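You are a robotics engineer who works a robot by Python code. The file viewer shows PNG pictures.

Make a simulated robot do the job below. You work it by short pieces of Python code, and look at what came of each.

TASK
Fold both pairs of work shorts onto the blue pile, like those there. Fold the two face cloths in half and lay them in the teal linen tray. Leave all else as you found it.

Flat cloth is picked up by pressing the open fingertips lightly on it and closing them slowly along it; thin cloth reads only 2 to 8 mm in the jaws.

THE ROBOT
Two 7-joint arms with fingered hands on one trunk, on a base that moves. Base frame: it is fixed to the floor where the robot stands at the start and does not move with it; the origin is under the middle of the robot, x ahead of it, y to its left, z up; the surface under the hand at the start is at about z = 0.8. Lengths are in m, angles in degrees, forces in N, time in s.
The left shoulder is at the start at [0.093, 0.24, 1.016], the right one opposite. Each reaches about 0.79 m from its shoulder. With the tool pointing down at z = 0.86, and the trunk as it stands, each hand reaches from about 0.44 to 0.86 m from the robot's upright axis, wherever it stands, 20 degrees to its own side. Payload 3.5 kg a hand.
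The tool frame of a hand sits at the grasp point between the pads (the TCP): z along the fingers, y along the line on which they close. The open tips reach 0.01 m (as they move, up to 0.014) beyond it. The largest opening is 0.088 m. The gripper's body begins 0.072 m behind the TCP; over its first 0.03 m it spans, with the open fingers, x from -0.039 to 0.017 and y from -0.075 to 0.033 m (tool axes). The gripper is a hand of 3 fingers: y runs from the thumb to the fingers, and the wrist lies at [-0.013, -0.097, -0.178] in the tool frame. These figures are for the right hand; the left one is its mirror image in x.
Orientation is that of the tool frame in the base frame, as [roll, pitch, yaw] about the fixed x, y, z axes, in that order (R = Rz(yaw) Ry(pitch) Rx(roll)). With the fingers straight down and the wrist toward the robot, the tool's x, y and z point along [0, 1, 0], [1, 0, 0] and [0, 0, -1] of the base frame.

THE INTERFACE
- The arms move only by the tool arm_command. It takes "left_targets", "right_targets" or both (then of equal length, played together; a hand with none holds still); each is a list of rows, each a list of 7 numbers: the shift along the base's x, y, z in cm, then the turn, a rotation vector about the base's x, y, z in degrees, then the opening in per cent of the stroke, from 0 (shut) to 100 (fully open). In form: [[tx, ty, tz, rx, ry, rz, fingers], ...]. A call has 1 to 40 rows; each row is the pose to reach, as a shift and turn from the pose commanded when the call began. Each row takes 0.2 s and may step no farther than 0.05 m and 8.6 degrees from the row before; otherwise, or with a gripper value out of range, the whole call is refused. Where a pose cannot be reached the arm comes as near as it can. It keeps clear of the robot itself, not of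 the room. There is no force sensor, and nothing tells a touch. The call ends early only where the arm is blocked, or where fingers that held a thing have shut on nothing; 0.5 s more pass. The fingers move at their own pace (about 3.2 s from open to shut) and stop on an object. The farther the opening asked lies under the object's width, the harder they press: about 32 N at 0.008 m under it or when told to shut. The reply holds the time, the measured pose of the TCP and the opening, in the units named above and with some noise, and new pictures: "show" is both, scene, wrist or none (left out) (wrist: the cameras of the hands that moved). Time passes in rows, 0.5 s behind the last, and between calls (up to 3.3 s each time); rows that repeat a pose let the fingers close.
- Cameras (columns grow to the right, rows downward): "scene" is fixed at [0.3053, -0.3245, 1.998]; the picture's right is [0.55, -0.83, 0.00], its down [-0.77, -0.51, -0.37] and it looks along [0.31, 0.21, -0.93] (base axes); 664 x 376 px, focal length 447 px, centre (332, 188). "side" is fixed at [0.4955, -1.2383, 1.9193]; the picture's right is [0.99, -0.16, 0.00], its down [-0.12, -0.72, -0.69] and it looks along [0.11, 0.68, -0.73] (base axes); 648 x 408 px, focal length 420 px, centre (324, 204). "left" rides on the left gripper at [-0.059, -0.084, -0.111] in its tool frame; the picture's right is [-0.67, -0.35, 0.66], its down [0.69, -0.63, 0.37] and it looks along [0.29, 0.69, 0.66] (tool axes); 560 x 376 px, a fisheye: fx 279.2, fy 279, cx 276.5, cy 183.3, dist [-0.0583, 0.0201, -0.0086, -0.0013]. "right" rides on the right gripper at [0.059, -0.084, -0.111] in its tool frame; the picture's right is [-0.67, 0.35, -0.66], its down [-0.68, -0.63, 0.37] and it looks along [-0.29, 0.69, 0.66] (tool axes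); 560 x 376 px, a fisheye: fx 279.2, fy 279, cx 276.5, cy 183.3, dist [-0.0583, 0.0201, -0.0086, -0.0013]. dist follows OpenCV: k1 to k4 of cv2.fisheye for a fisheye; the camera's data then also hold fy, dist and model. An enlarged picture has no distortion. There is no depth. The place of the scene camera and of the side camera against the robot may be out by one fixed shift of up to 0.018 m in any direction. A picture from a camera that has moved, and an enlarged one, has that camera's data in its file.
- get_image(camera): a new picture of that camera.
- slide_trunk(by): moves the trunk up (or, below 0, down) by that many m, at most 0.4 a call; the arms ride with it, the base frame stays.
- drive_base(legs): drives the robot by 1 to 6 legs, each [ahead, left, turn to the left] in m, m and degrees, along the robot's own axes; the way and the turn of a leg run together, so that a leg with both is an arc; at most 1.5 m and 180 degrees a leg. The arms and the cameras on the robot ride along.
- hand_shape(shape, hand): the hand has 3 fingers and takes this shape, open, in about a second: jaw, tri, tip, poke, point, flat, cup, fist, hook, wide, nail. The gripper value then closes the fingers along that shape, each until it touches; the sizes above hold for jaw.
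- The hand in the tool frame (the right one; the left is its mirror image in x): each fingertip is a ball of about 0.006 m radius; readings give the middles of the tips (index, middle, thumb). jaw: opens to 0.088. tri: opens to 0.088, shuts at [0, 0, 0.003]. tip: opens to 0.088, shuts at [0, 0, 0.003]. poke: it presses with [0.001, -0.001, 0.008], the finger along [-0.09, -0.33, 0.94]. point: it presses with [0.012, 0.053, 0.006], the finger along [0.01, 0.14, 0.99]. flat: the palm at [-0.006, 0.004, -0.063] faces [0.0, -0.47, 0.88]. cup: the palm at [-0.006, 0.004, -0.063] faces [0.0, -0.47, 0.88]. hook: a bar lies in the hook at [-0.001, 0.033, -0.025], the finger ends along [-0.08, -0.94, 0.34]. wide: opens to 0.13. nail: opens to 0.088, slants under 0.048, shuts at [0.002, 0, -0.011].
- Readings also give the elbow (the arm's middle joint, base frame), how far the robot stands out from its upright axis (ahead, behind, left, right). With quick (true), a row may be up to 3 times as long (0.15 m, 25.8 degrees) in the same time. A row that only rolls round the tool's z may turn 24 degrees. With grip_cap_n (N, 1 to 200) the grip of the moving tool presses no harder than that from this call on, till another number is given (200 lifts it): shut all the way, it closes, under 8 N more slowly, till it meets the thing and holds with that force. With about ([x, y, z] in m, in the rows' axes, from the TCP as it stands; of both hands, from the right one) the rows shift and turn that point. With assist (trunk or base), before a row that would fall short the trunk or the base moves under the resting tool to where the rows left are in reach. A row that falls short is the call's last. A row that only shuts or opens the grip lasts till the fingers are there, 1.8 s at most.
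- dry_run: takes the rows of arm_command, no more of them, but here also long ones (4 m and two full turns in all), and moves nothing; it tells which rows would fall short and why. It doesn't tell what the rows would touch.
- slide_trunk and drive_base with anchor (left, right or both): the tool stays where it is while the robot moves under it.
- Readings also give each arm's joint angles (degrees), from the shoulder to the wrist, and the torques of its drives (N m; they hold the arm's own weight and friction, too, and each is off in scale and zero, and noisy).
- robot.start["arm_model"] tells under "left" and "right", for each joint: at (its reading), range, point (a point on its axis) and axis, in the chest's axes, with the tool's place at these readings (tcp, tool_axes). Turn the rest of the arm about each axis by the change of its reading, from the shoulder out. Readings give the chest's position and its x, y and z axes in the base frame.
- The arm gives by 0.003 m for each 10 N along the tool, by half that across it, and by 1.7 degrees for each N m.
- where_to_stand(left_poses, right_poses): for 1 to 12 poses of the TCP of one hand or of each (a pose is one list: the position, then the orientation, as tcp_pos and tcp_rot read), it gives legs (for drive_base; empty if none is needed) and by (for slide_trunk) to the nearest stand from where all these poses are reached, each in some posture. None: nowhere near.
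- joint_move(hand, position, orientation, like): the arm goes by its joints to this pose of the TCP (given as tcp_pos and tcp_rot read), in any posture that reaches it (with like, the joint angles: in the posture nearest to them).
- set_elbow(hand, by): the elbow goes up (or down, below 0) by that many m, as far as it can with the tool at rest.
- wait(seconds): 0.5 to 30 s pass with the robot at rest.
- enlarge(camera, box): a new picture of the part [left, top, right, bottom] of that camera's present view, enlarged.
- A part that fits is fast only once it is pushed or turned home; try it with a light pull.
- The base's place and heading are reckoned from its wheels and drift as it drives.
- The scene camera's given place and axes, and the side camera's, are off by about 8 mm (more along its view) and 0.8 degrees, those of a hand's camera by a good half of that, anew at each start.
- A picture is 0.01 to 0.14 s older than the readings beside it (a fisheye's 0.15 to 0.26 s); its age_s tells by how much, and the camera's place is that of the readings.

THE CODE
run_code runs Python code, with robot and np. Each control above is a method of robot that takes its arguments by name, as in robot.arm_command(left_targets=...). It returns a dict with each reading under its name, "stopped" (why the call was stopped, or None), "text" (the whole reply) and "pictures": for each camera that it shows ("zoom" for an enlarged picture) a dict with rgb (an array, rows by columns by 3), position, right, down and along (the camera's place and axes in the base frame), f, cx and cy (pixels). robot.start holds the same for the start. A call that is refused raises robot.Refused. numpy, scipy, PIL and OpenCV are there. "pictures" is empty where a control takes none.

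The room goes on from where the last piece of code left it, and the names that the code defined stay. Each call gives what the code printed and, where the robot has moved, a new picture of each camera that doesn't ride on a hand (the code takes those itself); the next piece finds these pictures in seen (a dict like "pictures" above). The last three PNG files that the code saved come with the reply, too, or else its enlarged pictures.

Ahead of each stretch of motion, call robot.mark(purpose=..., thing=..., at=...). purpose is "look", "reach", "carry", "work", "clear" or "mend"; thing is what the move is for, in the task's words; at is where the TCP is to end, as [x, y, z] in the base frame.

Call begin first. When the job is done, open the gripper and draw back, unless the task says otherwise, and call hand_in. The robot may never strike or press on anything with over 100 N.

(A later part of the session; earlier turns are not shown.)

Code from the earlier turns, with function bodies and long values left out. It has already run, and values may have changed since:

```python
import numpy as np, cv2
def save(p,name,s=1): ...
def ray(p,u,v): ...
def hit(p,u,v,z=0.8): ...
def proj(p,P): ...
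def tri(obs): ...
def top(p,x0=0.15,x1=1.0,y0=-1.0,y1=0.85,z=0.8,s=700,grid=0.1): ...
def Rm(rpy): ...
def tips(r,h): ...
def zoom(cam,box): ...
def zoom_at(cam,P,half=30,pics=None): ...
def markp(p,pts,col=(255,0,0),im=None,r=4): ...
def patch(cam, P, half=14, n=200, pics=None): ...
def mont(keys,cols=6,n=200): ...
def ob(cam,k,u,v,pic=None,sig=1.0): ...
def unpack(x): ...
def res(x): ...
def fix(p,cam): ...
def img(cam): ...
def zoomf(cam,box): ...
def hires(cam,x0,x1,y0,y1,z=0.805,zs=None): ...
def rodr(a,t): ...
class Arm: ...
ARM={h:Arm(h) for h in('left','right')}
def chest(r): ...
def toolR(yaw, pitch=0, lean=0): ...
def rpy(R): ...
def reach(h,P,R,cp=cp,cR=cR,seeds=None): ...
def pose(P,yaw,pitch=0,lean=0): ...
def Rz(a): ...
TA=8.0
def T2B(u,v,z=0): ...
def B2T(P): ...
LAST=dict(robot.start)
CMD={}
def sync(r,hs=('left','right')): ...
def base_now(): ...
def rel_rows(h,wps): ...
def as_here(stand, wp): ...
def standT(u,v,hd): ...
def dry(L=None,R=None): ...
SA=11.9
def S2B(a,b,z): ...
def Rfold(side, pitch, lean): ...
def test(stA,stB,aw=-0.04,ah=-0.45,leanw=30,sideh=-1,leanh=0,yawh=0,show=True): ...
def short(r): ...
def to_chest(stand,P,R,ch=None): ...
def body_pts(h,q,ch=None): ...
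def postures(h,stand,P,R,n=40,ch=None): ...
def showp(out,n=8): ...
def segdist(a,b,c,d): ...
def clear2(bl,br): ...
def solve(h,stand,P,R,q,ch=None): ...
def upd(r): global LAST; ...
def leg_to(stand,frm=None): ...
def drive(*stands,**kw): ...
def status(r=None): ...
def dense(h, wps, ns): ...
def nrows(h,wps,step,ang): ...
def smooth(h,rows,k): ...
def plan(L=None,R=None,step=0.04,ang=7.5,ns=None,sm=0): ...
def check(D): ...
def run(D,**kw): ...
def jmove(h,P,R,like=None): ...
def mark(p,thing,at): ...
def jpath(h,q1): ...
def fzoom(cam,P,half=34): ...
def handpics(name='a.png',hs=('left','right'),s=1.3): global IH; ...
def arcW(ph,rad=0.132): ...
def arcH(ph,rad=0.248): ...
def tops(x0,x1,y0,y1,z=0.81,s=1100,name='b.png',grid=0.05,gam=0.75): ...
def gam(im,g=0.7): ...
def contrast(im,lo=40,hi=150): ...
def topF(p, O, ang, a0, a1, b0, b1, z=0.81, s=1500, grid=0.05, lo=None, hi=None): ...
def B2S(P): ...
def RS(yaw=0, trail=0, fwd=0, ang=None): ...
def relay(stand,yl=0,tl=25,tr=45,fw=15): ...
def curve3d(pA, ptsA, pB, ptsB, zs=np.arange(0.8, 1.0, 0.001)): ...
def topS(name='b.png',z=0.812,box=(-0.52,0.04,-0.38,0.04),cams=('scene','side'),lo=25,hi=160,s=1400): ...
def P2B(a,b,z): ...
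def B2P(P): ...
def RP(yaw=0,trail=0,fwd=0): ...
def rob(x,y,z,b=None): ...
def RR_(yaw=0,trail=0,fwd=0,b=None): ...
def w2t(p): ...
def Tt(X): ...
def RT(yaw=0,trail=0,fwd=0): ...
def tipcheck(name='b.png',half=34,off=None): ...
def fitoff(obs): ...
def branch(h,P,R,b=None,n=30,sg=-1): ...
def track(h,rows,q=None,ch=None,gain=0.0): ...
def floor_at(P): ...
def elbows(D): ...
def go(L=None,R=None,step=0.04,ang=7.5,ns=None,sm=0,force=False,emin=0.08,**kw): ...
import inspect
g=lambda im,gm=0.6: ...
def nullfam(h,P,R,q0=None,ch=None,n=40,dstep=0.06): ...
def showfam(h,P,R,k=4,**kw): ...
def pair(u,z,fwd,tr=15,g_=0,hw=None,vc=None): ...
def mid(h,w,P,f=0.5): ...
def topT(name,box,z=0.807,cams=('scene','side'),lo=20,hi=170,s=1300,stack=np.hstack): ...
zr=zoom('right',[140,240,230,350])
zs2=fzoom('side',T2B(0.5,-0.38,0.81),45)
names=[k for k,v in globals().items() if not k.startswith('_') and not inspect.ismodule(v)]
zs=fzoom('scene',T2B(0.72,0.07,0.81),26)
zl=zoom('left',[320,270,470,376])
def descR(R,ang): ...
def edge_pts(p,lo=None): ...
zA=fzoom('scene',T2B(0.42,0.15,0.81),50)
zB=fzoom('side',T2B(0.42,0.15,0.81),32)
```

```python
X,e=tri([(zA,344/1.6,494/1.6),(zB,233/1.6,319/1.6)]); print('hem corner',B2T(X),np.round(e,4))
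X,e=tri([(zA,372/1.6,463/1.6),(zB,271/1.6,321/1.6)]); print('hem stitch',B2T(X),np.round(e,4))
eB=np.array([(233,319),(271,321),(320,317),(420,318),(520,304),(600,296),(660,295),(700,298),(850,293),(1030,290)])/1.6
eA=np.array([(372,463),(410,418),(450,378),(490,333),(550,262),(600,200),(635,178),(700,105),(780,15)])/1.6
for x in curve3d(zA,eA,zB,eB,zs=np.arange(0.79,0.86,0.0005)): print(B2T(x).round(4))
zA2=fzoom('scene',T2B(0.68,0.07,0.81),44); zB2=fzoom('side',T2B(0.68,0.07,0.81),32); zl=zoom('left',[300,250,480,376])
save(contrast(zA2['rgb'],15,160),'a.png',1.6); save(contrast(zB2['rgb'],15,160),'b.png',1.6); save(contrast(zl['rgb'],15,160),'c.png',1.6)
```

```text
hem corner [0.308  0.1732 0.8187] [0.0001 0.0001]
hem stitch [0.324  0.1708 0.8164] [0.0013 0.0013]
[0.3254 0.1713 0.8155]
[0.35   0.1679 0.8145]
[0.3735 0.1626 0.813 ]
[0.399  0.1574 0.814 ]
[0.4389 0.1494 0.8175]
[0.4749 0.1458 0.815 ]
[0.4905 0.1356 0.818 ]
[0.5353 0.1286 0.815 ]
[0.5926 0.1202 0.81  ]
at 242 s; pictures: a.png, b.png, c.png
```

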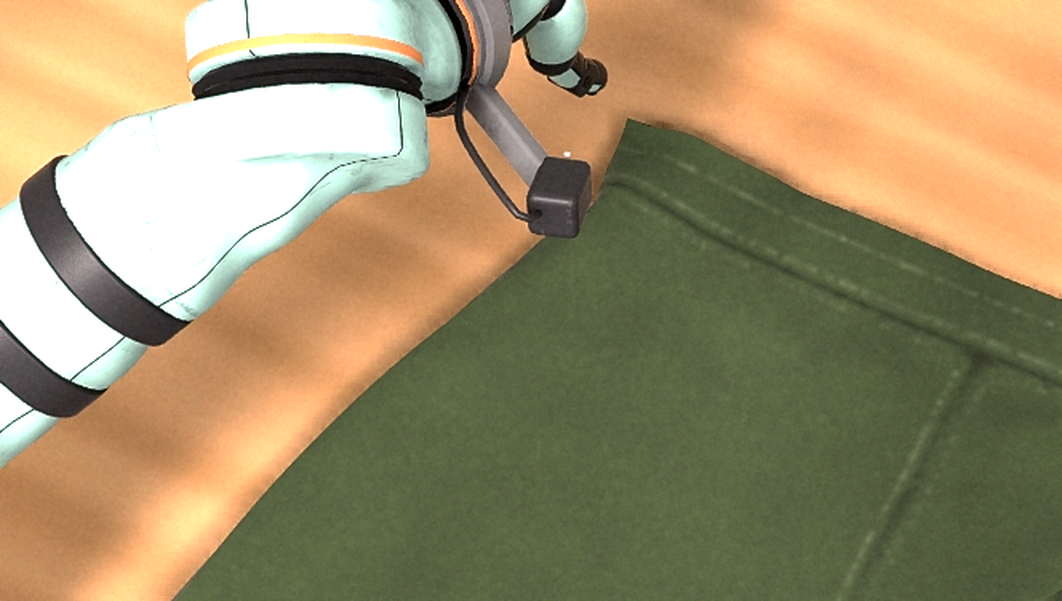

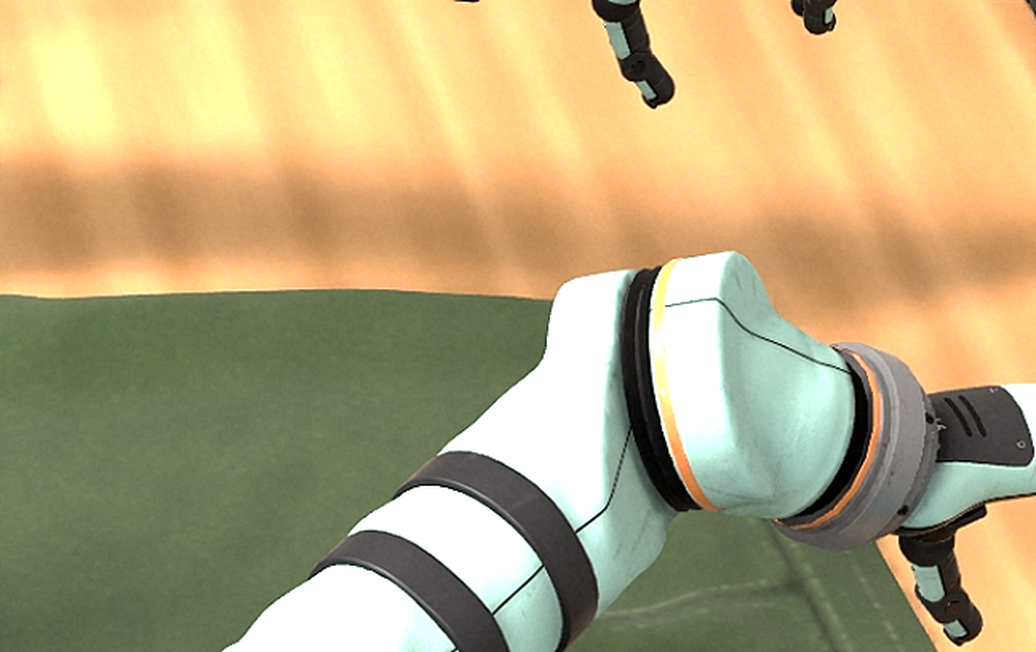

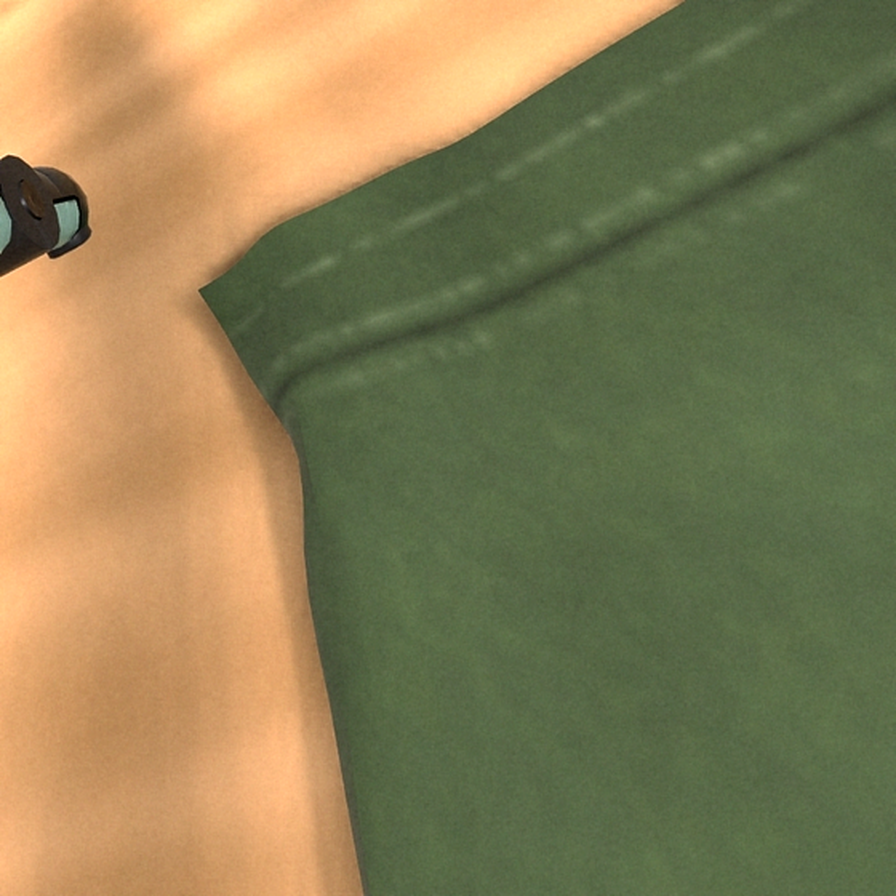

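```python
zlw=dict(zl); zlw['position']=np.array(zl['position'])-np.array([0.0052,-0.0203,0])
X,e=tri([(zA2,628/1.6,119/1.6),(zlw,199/1.6,290/1.6)]); print('waist corner',B2T(X),np.round(e,4))
X,e=tri([(zA2,607/1.6,183/1.6),(zlw,272/1.6,402/1.6)]); print('band seam',B2T(X),np.round(e,4))
X,e=tri([(zA2,972/1.6,358/1.6),(zoom_:=None) or (zlw,896/1.6,105/1.6)]); print('(rough) centre',B2T(X),np.round(e,4))
eL=np.array([(199,290),(272,402),(298,450),(305,560),(330,700),(365,890)])/1.6
for x in curve3d(zA2,np.array([(598,200),(540,240),(480,295),(420,345)])/1.6,zlw,eL,zs=np.arange(0.79,0.86,0.0005)): print(B2T(x).round(4))
eB2=np.array([(0,294),(100,298),(220,293),(340,289),(450,293),(550,300)])/1.6
for x in curve3d(zA2,np.array([(420,345),(360,395),(290,463),(230,530)])/1.6,zB2,eB2,zs=np.arange(0.79,0.86,0.0005)): print('side',B2T(x).round(4))
```

```text
waist corner [0.7729 0.0703 0.8162] [0.0015 0.0015]
band seam [0.737  0.0614 0.8259] [0.0011 0.0011]
(rough) centre [ 0.7598 -0.0985  0.7505] [0.0022 0.0022]
[0.7286 0.0603 0.828 ]
[0.6944 0.0665 0.846 ]
[0.6706 0.0865 0.8205]
[0.6494 0.11   0.79  ]
side [0.6414 0.1002 0.8145]
side [0.6108 0.1118 0.8135]
side [0.5718 0.1229 0.8125]
side [0.535  0.1295 0.8135]
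at 242 s; pictures: none, as the robot has not moved
```

```python
SM=T2B(0.778,-0.112); SA=TA+0.6
def foldpath(trp=-25,trl=30,ylh=-80,fw=20,yr=78):
    aW,aH=-0.07,-0.44
    R1=[(S2B(aW,0.21,0.90),RS(yr,trp,fw),45),(S2B(aW,0.173,0.816),RS(yr,trp,fw),0),(S2B(aW,0.10,0.905),RS(yr,trp/2,fw),0),(S2B(aW,0.0,0.975),RS(yr+4,0,fw),0)]
    L1=[(S2B(aH,0.31,0.90),RS(ylh,trp,0),45),(S2B(aH,0.274,0.816),RS(ylh,trp,0),0),(S2B(aH,0.15,0.96),RS(ylh,trp/2,0),0),(S2B(aH,0.0,1.07),RS(ylh+10,0,0),0)]
    R2=[R1[-1],(S2B(aW,-0.10,0.905),RS(yr+8,trl/2,fw/2),0),(S2B(aW,-0.18,0.825),RS(yr+10,trl,0),0),(S2B(aW,-0.24,0.83),RS(yr+10,trl/2,0),30)]
    L2=[L1[-1],(S2B(aH,-0.15,0.96),RS(ylh+15,trl/2,0),0),(S2B(aH,-0.28,0.825),RS(ylh+15,trl,0),0),(S2B(aH,-0.33,0.83),RS(ylh+15,trl/2,0),30)]
    return L1,R1,L2,R2
def sim(stands_paths,verbose=True):
    # chain of (stand,L,R); returns joint margins, elbow heights and arm clearance
    q={h:np.radians(LAST[h+'_joint angles']) for h in('left','right')}; save_={h:list(CMD[h]) for h in CMD}; out=[]
    try:
        for stand,L,R in stands_paths:
            W={'left':[as_here(stand,w) for w in L],'right':[as_here(stand,w) for w in R]}
            ns=np.max([nrows(h,W[h],0.04,7.5) for h in W],axis=0); T={}; err={}
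            for h in W:
                d=dense(h,W[h],ns); T[h]=track(h,d,q=q[h]); q[h]=T[h][-1][0]; CMD[h]=list(d[-1])
                c,Rc=chest(LAST); err[h]=[np.linalg.norm(c+Rc@ARM[h].fk(x[0])[0]-dd[0]) for x,dd in zip(T[h],d)]
            idx=np.cumsum(ns)-1
            for i in idx:
                s='  '
                for h in W:
                    qq=T[h][i][0]; A=ARM[h]; m=np.degrees(np.minimum(qq-A.lim[:,0],A.lim[:,1]-qq))
                    s+='%s %s ez %.2f err %.3f | '%(h[0],np.degrees(qq).round(0).astype(int).tolist(),T[h][i][1][2],err[h][i])
                s+='clr %.2f'%clear2(body_pts('left',T['left'][i][0],chest(LAST)),body_pts('right',T['right'][i][0],chest(LAST)))
                if verbose: print(s)
            if verbose: print('  --')
    finally:
        for h in save_: CMD[h]=save_[h]
L1,R1,L2,R2=foldpath()
for v1,hd in((-0.05,30),(-0.12,30),(0.0,22)):
    print(v1,hd); sim([(standT(-0.03,v1,hd),L1,R1),(standT(-0.03,-0.42,30),L2,R2)])
```

```text
-0.05 30
  l [66, 44, -29, 107, 143, -91, -16] ez 0.90 err 0.000 | r [103, 55, -71, 68, 104, -87, 3] ez 1.06 err 0.000 | clr 0.37
  l [57, 37, -34, 107, 130, -87, -22] ez 0.84 err 0.000 | r [93, 60, -72, 76, 95, -76, 2] ez 1.03 err 0.000 | clr 0.37
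  l [92, 28, -43, 111, 123, -84, 14] ez 0.97 err 0.000 | r [91, 80, -63, 89, 107, -70, -6] ez 1.06 err 0.000 | clr 0.27
  l [129, 9, -50, 86, 126, -88, 37] ez 1.14 err 0.000 | r [84, 98, -55, 87, 134, -67, -31] ez 1.09 err 0.000 | clr 0.15
  --
  l [102, 56, -37, 96, 157, -113, 12] ez 1.08 err 0.000 | r [112, 33, -64, 34, 108, -70, -15] ez 1.08 err 0.000 | clr 0.30
  l [108, 36, -53, 113, 126, -102, 37] ez 1.07 err 0.000 | r [89, 56, -52, 63, 119, -59, -24] ez 1.01 err 0.000 | clr 0.30
  l [111, 5, -74, 99, 106, -102, 50] ez 1.03 err 0.000 | r [67, 56, -34, 58, 144, -65, -51] ez 0.93 err 0.000 | clr 0.18
  l [104, 3, -69, 99, 97, -93, 48] ez 0.99 err 0.000 | r [70, 66, -42, 63, 140, -72, -40] ez 0.97 err 0.000 | clr 0.18
  --
-0.12 30
  l [65, 49, -25, 98, 153, -101, -21] ez 0.91 err 0.000 | r [107, 40, -70, 50, 102, -87, -1] ez 1.06 err 0.000 | clr 0.37
  l [56, 42, -28, 100, 140, -96, -27] ez 0.85 err 0.000 | r [97, 46, -72, 62, 95, -78, 1] ez 1.02 err 0.000 | clr 0.37
  l [87, 37, -38, 111, 132, -90, 7] ez 0.97 err 0.000 | r [95, 68, -64, 82, 103, -74, 0] ez 1.05 err 0.000 | clr 0.32
  l [124, 20, -49, 95, 130, -90, 36] ez 1.13 err 0.000 | r [88, 88, -53, 87, 123, -69, -19] ez 1.08 err 0.000 | clr 0.20
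  --
  l [103, 56, -37, 96, 157, -112, 12] ez 1.08 err 0.000 | r [112, 33, -62, 34, 106, -70, -15] ez 1.08 err 0.000 | clr 0.30
  l [108, 36, -54, 113, 126, -101, 36] ez 1.07 err 0.000 | r [88, 55, -50, 63, 118, -60, -23] ez 1.00 err 0.000 | clr 0.30
  l [112, 5, -75, 99, 106, -101, 50] ez 1.03 err 0.000 | r [66, 56, -32, 58, 143, -66, -50] ez 0.93 err 0.000 | clr 0.18
  l [105, 3, -69, 99, 97, -92, 48] ez 1.00 err 0.000 | r [69, 65, -40, 63, 139, -73, -39] ez 0.97 err 0.000 | clr 0.18
  --
0.0 22
  l [60, 50, -26, 119, 135, -81, -10] ez 0.89 err 0.000 | r [105, 48, -70, 65, 104, -86, -2] ez 1.06 err 0.000 | clr 0.36
  l [52, 42, -33, 118, 121, -77, -16] ez 0.84 err 0.000 | r [95, 53, -72, 72, 96, -76, -4] ez 1.02 err 0.000 | clr 0.37
  l [92, 31, -44, 118, 115, -81, 25] ez 0.98 err 0.000 | r [93, 72, -62, 83, 109, -72, -12] ez 1.05 err 0.000 | clr 0.26
  l [130, 10, -51, 86, 122, -88, 45] ez 1.15 err 0.000 | r [86, 87, -52, 80, 134, -74, -33] ez 1.07 err 0.000 | clr 0.15
  --
  l [102, 55, -36, 96, 157, -114, 13] ez 1.07 err 0.000 | r [112, 33, -64, 34, 108, -70, -15] ez 1.08 err 0.000 | clr 0.30
  l [107, 36, -53, 113, 126, -103, 37] ez 1.06 err 0.000 | r [89, 56, -53, 63, 119, -59, -24] ez 1.01 err 0.000 | clr 0.30
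  l [111, 5, -74, 99, 106, -103, 51] ez 1.03 err 0.000 | r [67, 57, -34, 58, 144, -65, -51] ez 0.93 err 0.000 | clr 0.18
  l [103, 3, -68, 99, 97, -94, 48] ez 0.99 err 0.000 | r [70, 66, -42, 63, 140, -72, -40] ez 0.97 err 0.000 | clr 0.18
  --
at 242 s; pictures: none, as the robot has not moved
```

```python
OFF=np.array([-0.001,-0.017,0])
Wt=lambda u,v,z: T2B(u,v,z)+OFF
Rw=[(Wt(0.56,-0.355,0.89),RT(0,0,5),55),(Wt(0.525,-0.365,0.835),RT(0,0,0),55),(Wt(0.522,-0.365,0.8095),RT(0,0,0),55),(Wt(0.474,-0.374,0.8095),RT(-8,0,0),55),(Wt(0.48,-0.36,0.90),RT(0,0,0),55)]
D=plan(R=Rw,ns=[6,2,3,6,3]); D['right'][:8]=smooth('right',D['right'][:8],1); print(check(D),elbows(D))
mark('mend','green work shorts: stroke out the tuck',Rw[3][0])
r=run(D); status()
topT('a.png',(0.25,0.85,-0.52,0.22),cams=('scene',),s=1500)
topT('b.png',(0.25,0.85,-0.52,0.22),cams=('side',),s=1500)
zs=fzoom('side',T2B(0.72,-0.27,0.81),36); save(contrast(zs['rgb'],15,140),'c.png',1.6)
```

```text
OK {'right': (np.float64(0.157), np.float64(0.187), [96.0, 94.0, -70.0, 130.0, 91.0, -80.0, 90.0])}
left [0.758, 0.1386, 0.9407] err [ 0.1 -1.2  0.7] w 0.0541 q [91.4, 36.5, -37.6, 59.4, 57.0, -73.5, 59.1] elb [0.348, 0.24, 0.993]
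right [0.5237, -0.3062, 0.9001] err [-0.7  0.5  0.1] w 0.049 q [95.4, 94.0, -69.3, 130.7, 91.3, -79.7, 89.8] elb [0.285, -0.583, 1.1]
chest [0.0417, -0.1093, 1.0262] t 247.0
at 247 s; pictures: scene, side, a.png, b.png, c.png
```

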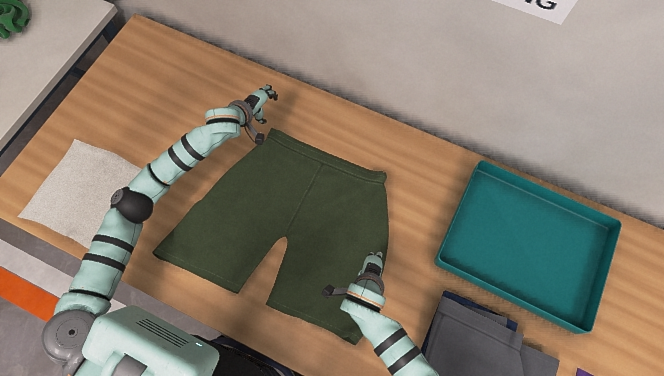

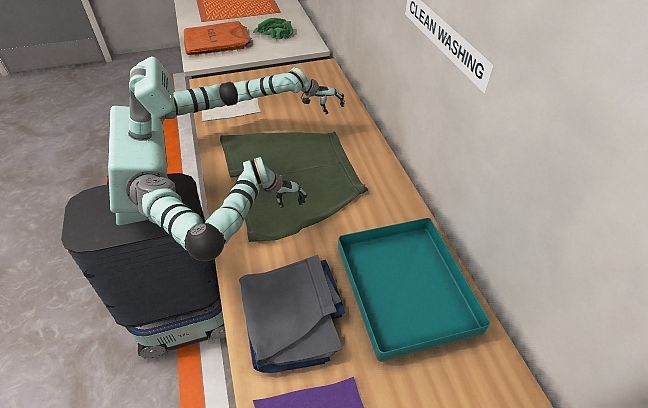

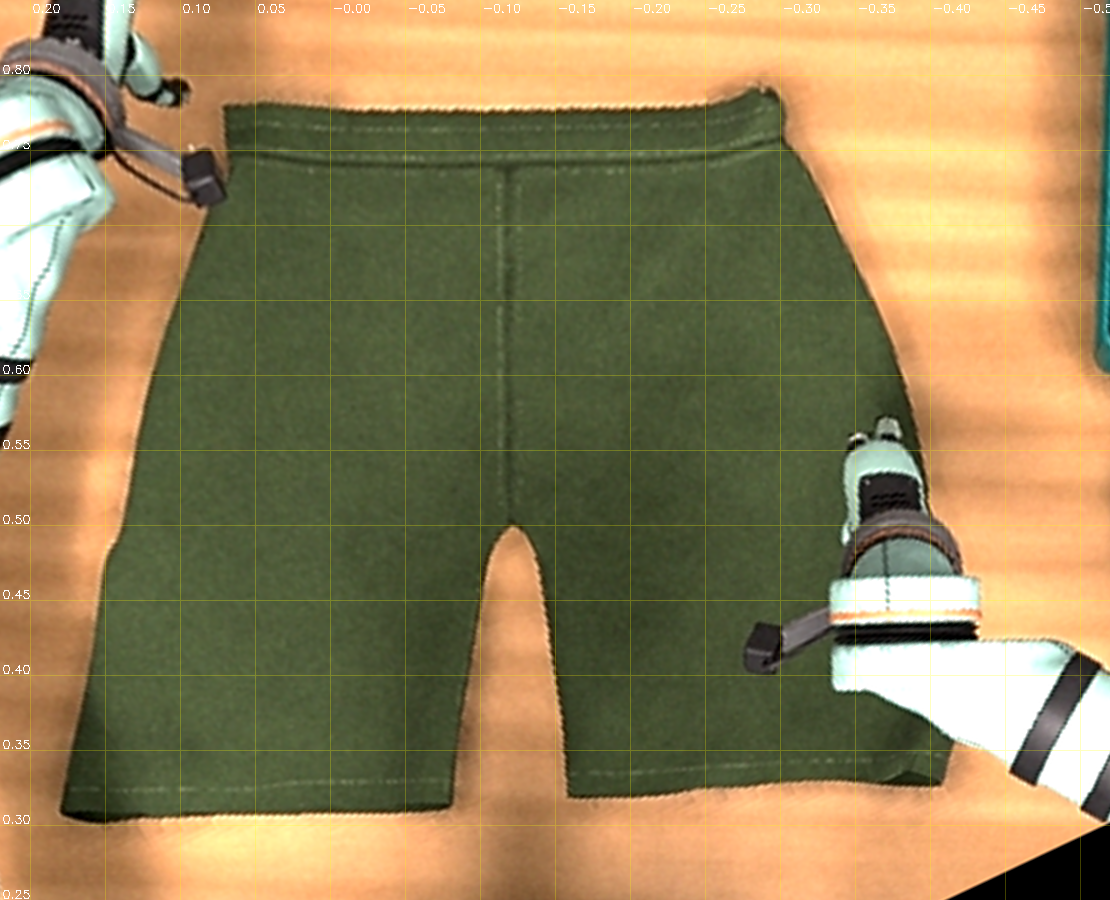

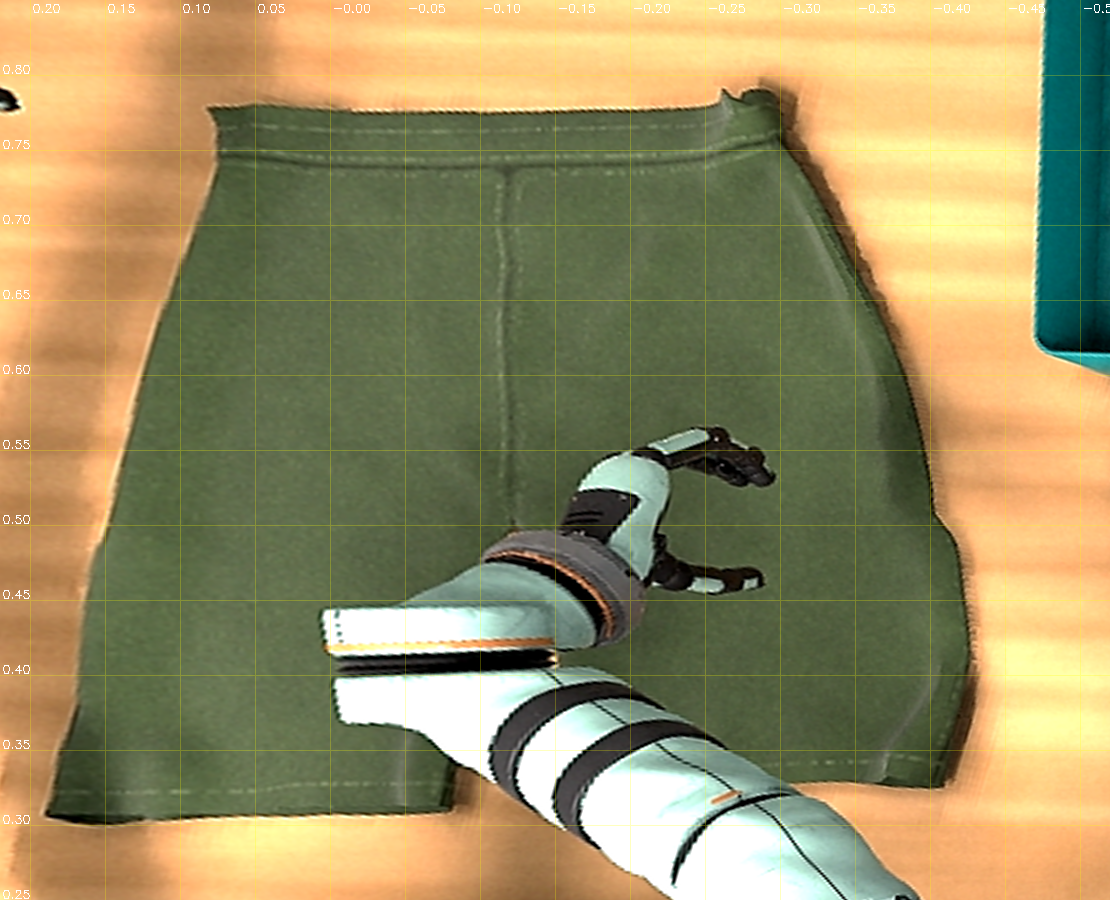

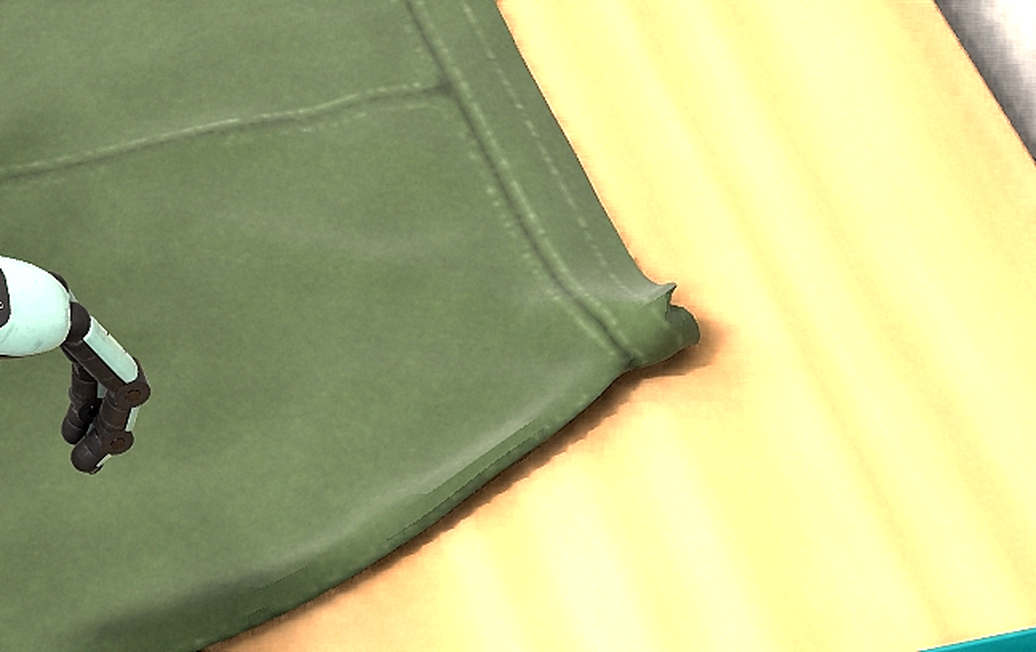

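```python
SM=T2B(0.780,-0.115); SA=TA+0.9
print(B2S(T2B(0.737,0.062,0.82)),B2S(T2B(0.33,0.171,0.815)))
def foldpath(trp=-25,trl=30,ylh=-70,fw=15,yr=82):
    aW,aH=-0.042,-0.444
    R1=[(S2B(aW,0.20,0.92),RS(yr,trp,fw),42),(S2B(aW,0.165,0.817),RS(yr,trp,fw),0),(S2B(aW,0.10,0.905),RS(yr,trp/2,fw),0),(S2B(aW,0.0,0.975),RS(yr,0,fw),0)]
    L1=[(S2B(aH,0.315,0.92),RS(ylh,trp,0),42),(S2B(aH,0.280,0.816),RS(ylh,trp,0),0),(S2B(aH,0.15,0.96),RS(ylh,trp/2,0),0),(S2B(aH,0.0,1.07),RS(ylh,0,0),0)]
    R2=[R1[-1],(S2B(aW,-0.10,0.905),RS(yr,trl/2,fw/2),0),(S2B(aW,-0.18,0.825),RS(yr,trl,0),0),(S2B(aW,-0.24,0.83),RS(yr,trl/2,0),30)]
    L2=[L1[-1],(S2B(aH,-0.15,0.96),RS(ylh,trl/2,0),0),(S2B(aH,-0.28,0.825),RS(ylh,trl,0),0),(S2B(aH,-0.33,0.83),RS(ylh,trl/2,0),30)]
    return L1,R1,L2,R2
L1,R1,L2,R2=foldpath()
stA=standT(-0.035,-0.13,28); stB=standT(-0.035,-0.43,28)
sim([(stA,L1,R1),(stB,L2,R2)])
D=plan([as_here(stA,L1[0])],[as_here(stA,R1[0])]); print(len(D['left']),check(D),elbows(D))
for h in D: print(h,B2T(D[h][-1][0]).round(3),[B2T(x[1]).round(2).tolist() for x in track(h,D[h])[::3]])
tr=track('left',D['left']); showfam('left',as_here(stA,L1[1])[0],as_here(stA,L1[1])[1],q0=tr[-1][0])
```

```text
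[-0.0402  0.1777  0.82  ] [-0.4455  0.293   0.815 ]
  l [62, 54, -21, 103, 150, -96, -12] ez 0.92 err 0.000 | r [113, 24, -67, 13, 110, -88, -25] ez 1.07 err 0.015 | clr 0.35
  l [51, 46, -24, 105, 135, -90, -20] ez 0.85 err 0.000 | r [104, 24, -71, 13, 110, -79, -31] ez 1.02 err 0.000 | clr 0.36
  l [84, 41, -37, 117, 125, -87, 19] ez 0.97 err 0.000 | r [100, 55, -66, 56, 115, -80, -17] ez 1.05 err 0.000 | clr 0.32
  l [121, 22, -48, 97, 129, -92, 38] ez 1.12 err 0.000 | r [95, 75, -56, 67, 129, -79, -24] ez 1.07 err 0.000 | clr 0.20
  --
  l [100, 58, -35, 97, 157, -114, 13] ez 1.07 err 0.000 | r [116, 23, -67, 12, 120, -68, -30] ez 1.09 err 0.029 | clr 0.29
  l [105, 38, -51, 112, 129, -105, 33] ez 1.06 err 0.000 | r [98, 44, -60, 37, 133, -63, -35] ez 1.03 err 0.000 | clr 0.28
  l [108, 7, -72, 99, 108, -104, 46] ez 1.02 err 0.000 | r [79, 49, -44, 38, 151, -68, -55] ez 0.95 err 0.000 | clr 0.17
  l [100, 5, -66, 99, 99, -95, 42] ez 0.98 err 0.000 | r [82, 58, -53, 45, 145, -72, -43] ez 0.98 err 0.000 | clr 0.18
  --
14 R:row 14 [the arm is stretched; short by 0.021 m and 5.0 degrees; no clear posture reaches the last ] {'left': (np.float64(0.117), np.float64(0.241), [62.0, 54.0, -21.0, 103.0, 150.0, -96.0, -12.0]), 'right': (np.float64(0.173), np.float64(0.281), [113.0, 24.0, -67.0, 13.0, 110.0, -88.0, -25.0])}
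left [ 0.436 -0.003  0.92 ] [[0.37, 0.21, 0.98], [0.34, 0.27, 0.96], [0.31, 0.3, 0.94], [0.3, 0.31, 0.93], [0.29, 0.31, 0.92]]
right [ 0.739 -0.292  0.92 ] [[0.23, -0.61, 1.09], [0.28, -0.58, 1.08], [0.32, -0.53, 1.07], [0.36, -0.47, 1.07], [0.38, -0.32, 1.08]]
  conv [ 51.  46. -24. 104. 135. -90. -20.]
     [ 84.  69. -77. 106. 163. -53. -59.] [0.251 0.371 1.015]
     [ 78.  68. -69. 106. 158. -57. -53.] [0.246 0.373 0.994]
     [ 72.  66. -60. 106. 152. -60. -47.] [0.241 0.373 0.971]
     [ 67.  63. -52. 105. 148. -65. -41.] [0.236 0.37  0.948]
     [ 61.  60. -44. 105. 144. -71. -36.] [0.231 0.364 0.922]
     [ 57.  55. -36. 105. 140. -77. -30.] [0.227 0.354 0.896]
     [ 53.  50. -29. 105. 137. -84. -24.] [0.223 0.34  0.87 ]
     [ 50.  44. -22. 104. 135. -93. -19.] [0.221 0.322 0.845]
     [  48.   38.  -16.  104.  133. -101.  -13.] [0.219 0.3   0.822]
     [  46.   32.  -10.  104.  133. -110.   -8.] [0.218 0.276 0.803]
     [  46.   26.   -5.  104.  133. -120.   -2.] [0.218 0.25  0.788]
     [  45.   20.   -0.  104.  135. -130.    4.] [0.219 0.224 0.777]
     [  46.   15.    4.  104.  137. -139.   10.] [0.221 0.2   0.771]
     [  46.   10.    8.  104.  141. -149.   17.] [0.223 0.179 0.767]
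     [  47.    7.   11.  104.  146. -158.   24.] [0.225 0.163 0.766]
     [  47.    6.   12.  104.  149. -163.   28.] [0.226 0.157 0.766]
at 247 s; pictures: scene, side
```

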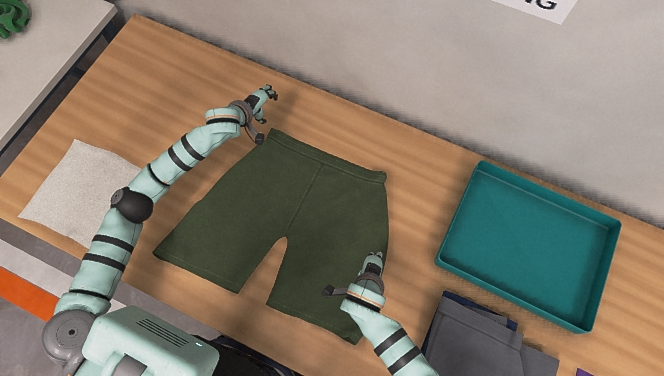

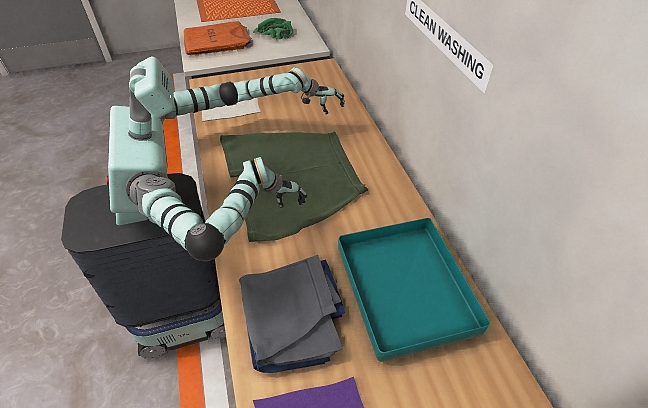

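```python
def foldpath(trp=-25,trl=30,ylh=-70,fw=26,yr=82):
    aW,aH=-0.045,-0.446
    R1=[(S2B(aW-0.03,0.185,0.915),RS(yr,trp,fw),42),(S2B(aW,0.166,0.817),RS(yr,trp,fw),0),(S2B(aW,0.10,0.905),RS(yr,trp/2,fw),0),(S2B(aW,-0.01,0.975),RS(yr,5,fw),0)]
    L1=[(S2B(aH,0.315,0.93),RS(ylh,trp,0),42),(S2B(aH,0.280,0.816),RS(ylh,trp,0),0),(S2B(aH,0.15,0.96),RS(ylh,trp/2,0),0),(S2B(aH,0.0,1.07),RS(ylh,0,0),0)]
    R2=[R1[-1],(S2B(aW,-0.10,0.905),RS(yr,trl*.7,fw*.7),0),(S2B(aW,-0.18,0.825),RS(yr,trl,10),0),(S2B(aW,-0.24,0.83),RS(yr,trl/2,10),30)]
    L2=[L1[-1],(S2B(aH,-0.15,0.96),RS(ylh,trl/2,0),0),(S2B(aH,-0.28,0.825),RS(ylh,trl,0),0),(S2B(aH,-0.33,0.83),RS(ylh,trl/2,0),30)]
    return L1,R1,L2,R2
L1,R1,L2,R2=foldpath()
stA=standT(-0.033,-0.11,30); stB=standT(-0.033,-0.41,30)
sim([(stA,L1,R1),(stB,L2,R2)])
D=plan([as_here(stA,L1[0])],[as_here(stA,R1[0])]); print(len(D['left']),check(D),elbows(D))
print(short(dry([as_here(stA,w) for w in L1]+[as_here(stB,w) for w in L2],[as_here(stA,w) for w in R1]+[as_here(stB,w) for w in R2])))
print([k for k in LAST if 'stand' in k or 'out' in k],[LAST[k] for k in LAST if 'stand' in k or 'out' in k])
```

```text
l [65, 51, -23, 104, 147, -94, -9] ez 0.92 err 0.000 | r [104, 50, -69, 65, 100, -87, -2] ez 1.06 err 0.000 | clr 0.37
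  l [53, 42, -27, 106, 132, -89, -18] ez 0.85 err 0.000 | r [95, 48, -69, 60, 92, -74, -11] ez 1.01 err 0.000 | clr 0.39
  l [87, 36, -39, 116, 123, -86, 21] ez 0.97 err 0.000 | r [93, 68, -61, 77, 101, -71, -12] ez 1.05 err 0.000 | clr 0.31
  l [123, 17, -48, 93, 128, -92, 38] ez 1.13 err 0.000 | r [80, 90, -48, 84, 124, -59, -32] ez 1.07 err 0.000 | clr 0.19
  --
  l [102, 54, -35, 98, 155, -113, 15] ez 1.07 err 0.000 | r [106, 40, -59, 44, 100, -61, -18] ez 1.06 err 0.000 | clr 0.33
  l [107, 32, -52, 110, 127, -104, 34] ez 1.06 err 0.000 | r [83, 58, -48, 67, 110, -46, -27] ez 0.99 err 0.000 | clr 0.30
  l [110, 2, -73, 94, 108, -103, 45] ez 1.02 err 0.000 | r [63, 58, -31, 62, 134, -52, -52] ez 0.92 err 0.000 | clr 0.17
  l [103, 0, -67, 95, 99, -94, 41] ez 0.99 err 0.000 | r [66, 68, -39, 67, 129, -59, -41] ez 0.97 err 0.000 | clr 0.17
  --
14 OK {'left': (np.float64(0.118), np.float64(0.251), [65.0, 51.0, -23.0, 104.0, 147.0, -94.0, -9.0]), 'right': (np.float64(0.172), np.float64(0.28), [104.0, 50.0, -69.0, 65.0, 100.0, -87.0, -2.0])}
OK
['stands out', "left joints allow a turn about the tool's z of", "right joints allow a turn about the tool's z of"] [[0.86, 0.25, 0.38, 0.57], [50.0, -50.0], [60.0, -110.0]]
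at 247 s; pictures: scene, side
```

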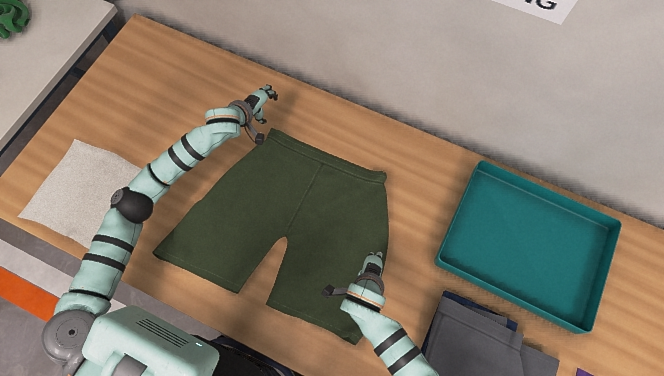

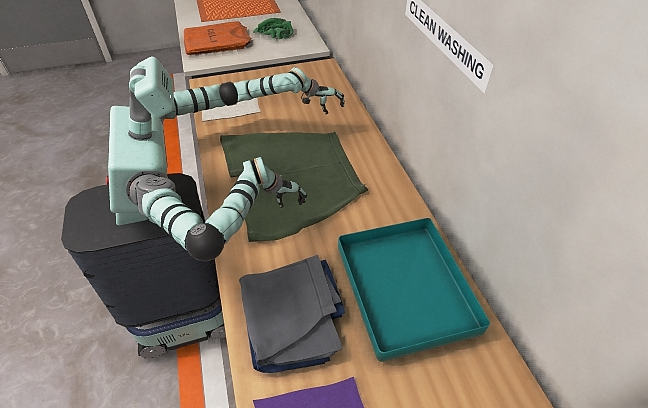

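```python
mark('reach','green work shorts, left edge',R1[1][0]+OFF)
drive(stA)
Lp=(S2B(-0.446,0.325,0.875)+OFF,L1[0][1],42); Rp=(S2B(-0.055,0.20,0.875)+OFF,R1[0][1],42)
Lm=mid('left',Lp,(CMD['left'][0]+Lp[0])/2+[0,0,0.02],0.55); Rm_=mid('right',Rp,(CMD['right'][0]+Rp[0])/2+[0,0,0.025],0.55)
D=plan([Lm,Lp],[Rm_,Rp],sm=1); print(len(D['left']),check(D),elbows(D))
print([B2T(x[1]).round(2).tolist() for x in track('left',D['left'])[::2]])
print(min(clear2(body_pts('left',a[0],chest(LAST)),body_pts('right',b[0],chest(LAST))) for a,b in zip(track('left',D['left']),track('right',D['right']))))
```

```text
base [-0.0183, -0.1168, 37.8] t 249.0
15 OK {'left': (np.float64(0.172), np.float64(0.196), [58.0, 49.0, -24.0, 106.0, 142.0, -91.0, -15.0]), 'right': (np.float64(0.242), np.float64(0.261), [101.0, 47.0, -69.0, 60.0, 97.0, -82.0, -7.0])}
[[0.16, 0.37, 0.98], [0.13, 0.4, 0.96], [0.1, 0.41, 0.95], [0.08, 0.42, 0.94], [0.07, 0.42, 0.93], [0.05, 0.42, 0.91], [0.05, 0.41, 0.9], [0.04, 0.41, 0.89]]
0.3424732235878187
at 249 s; pictures: scene, side
```

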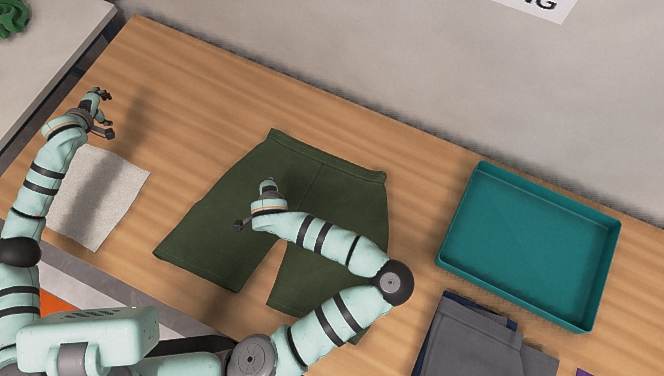

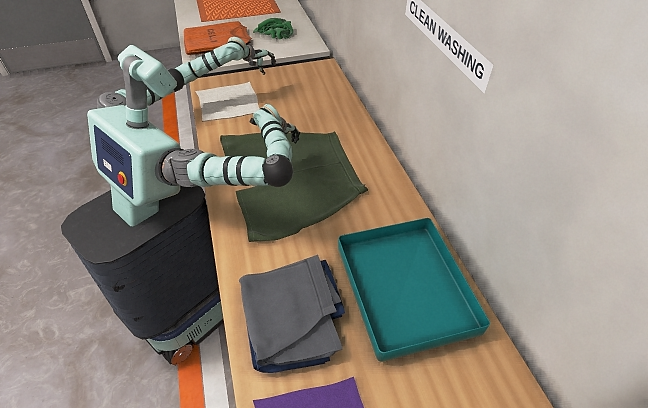

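```python
r=run(D); status(); tipcheck('b.png'); handpics('a.png')
```

```text
left [0.2964, 0.2313, 0.8739] err [-0.1  1.5 -1.1] w 0.0374 q [57.9, 50.0, -24.0, 107.0, 141.4, -90.5, -14.3] elb [-0.017, 0.412, 0.887]
right [0.7019, 0.1676, 0.8745] err [-0.2  0.8 -0.5] w 0.0368 q [100.4, 47.4, -67.9, 61.3, 96.0, -82.7, -6.2] elb [0.513, -0.134, 1.043]
chest [0.0358, -0.0745, 1.0262] t 253.4
at 253 s; pictures: scene, side, b.png, a.png
```

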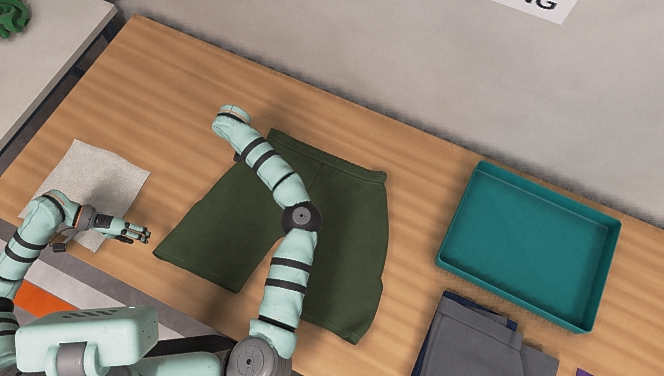

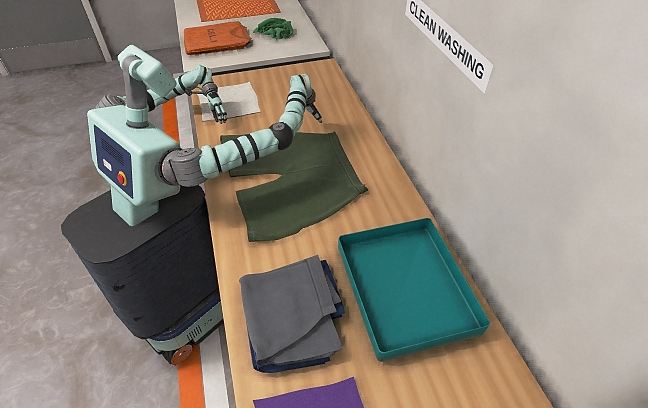

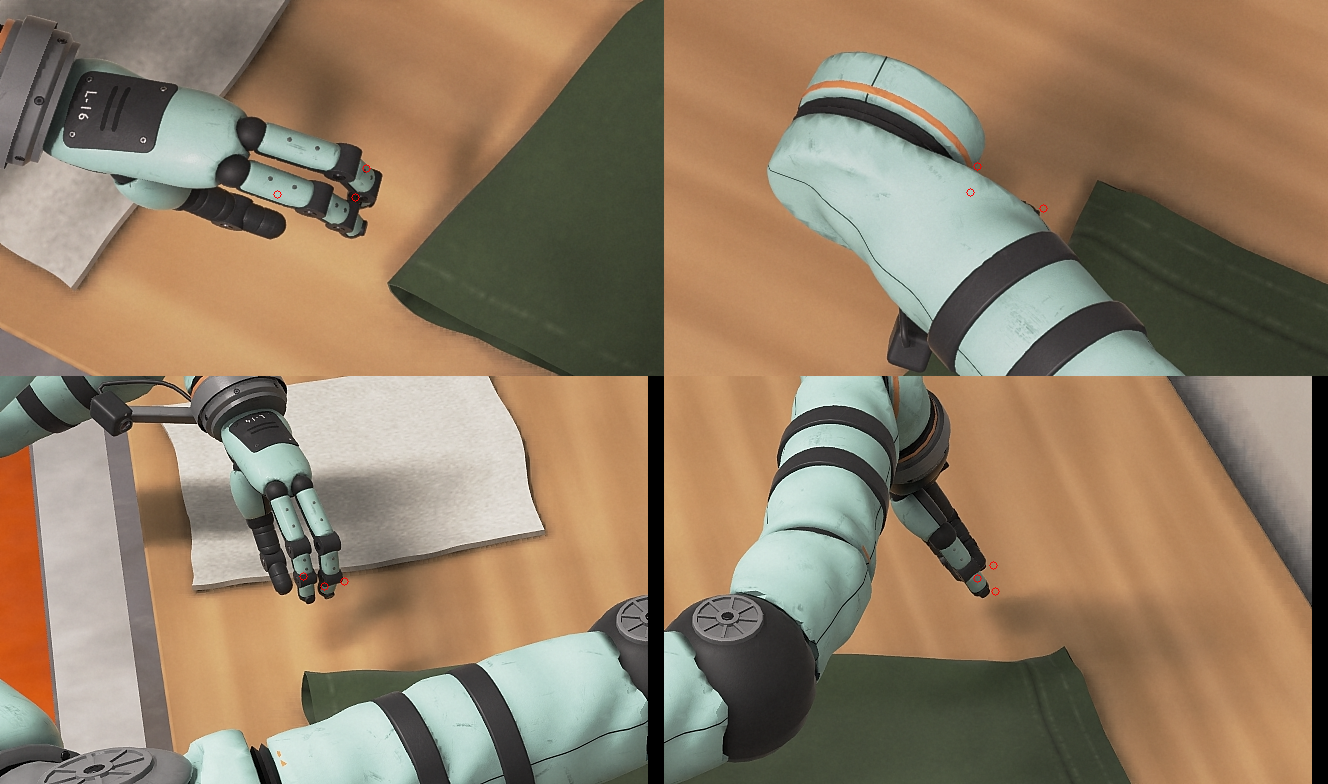

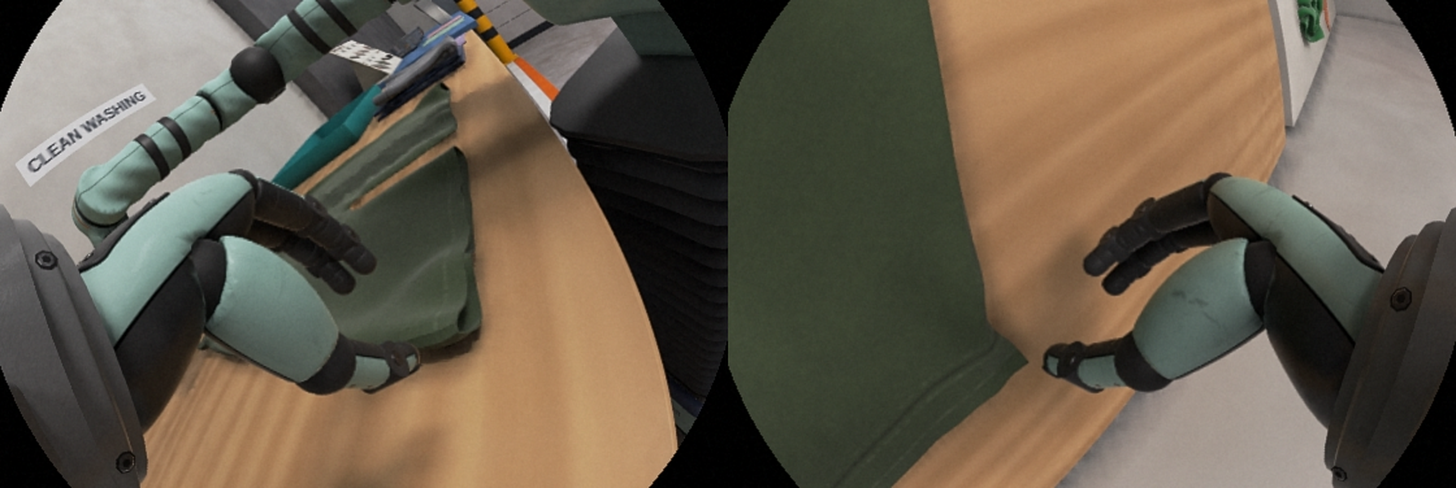

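```python
oL=fitoff([('scene','left',2,272,224),('scene','left',0,350,225),('scene','left',1,366,194),('side','left',2,282,585)])
oR=fitoff([('side','right',2,980,589)])
zl=zoom('left',[290,210,400,320]); zr=zoom('right',[160,200,270,310])
HC=T2B(0.308,0.1732,0.8187); WC=T2B(0.7729,0.0703,0.8162); BS=T2B(0.737,0.0614,0.8259)
zA2=fzoom('scene',WC,20); zB2=fzoom('side',WC,20)
EL=[T2B(*p) for p in((0.324,0.1708,0.8164),(0.35,0.1679,0.8145),(0.3735,0.1626,0.813))]
save(np.hstack([contrast(markp(zl,[p+oL for p in [HC]+EL]),10,160),contrast(markp(zr,[WC+oR,BS+oR]),10,160)]),'a.png',1.3)
save(np.hstack([np.pad(contrast(markp(zA2,[WC,BS]),10,160),((0,32),(0,0),(0,0))),contrast(markp(zB2,[WC,BS]),10,160)]),'b.png',1.1)
```

```text
[ 0.0102 -0.0092] [ 1. -2.  1.  1. -4.  3.  4. -1.]
[ 0.0085 -0.0206] [0. 0.]
at 253 s; pictures: a.png, b.png
```

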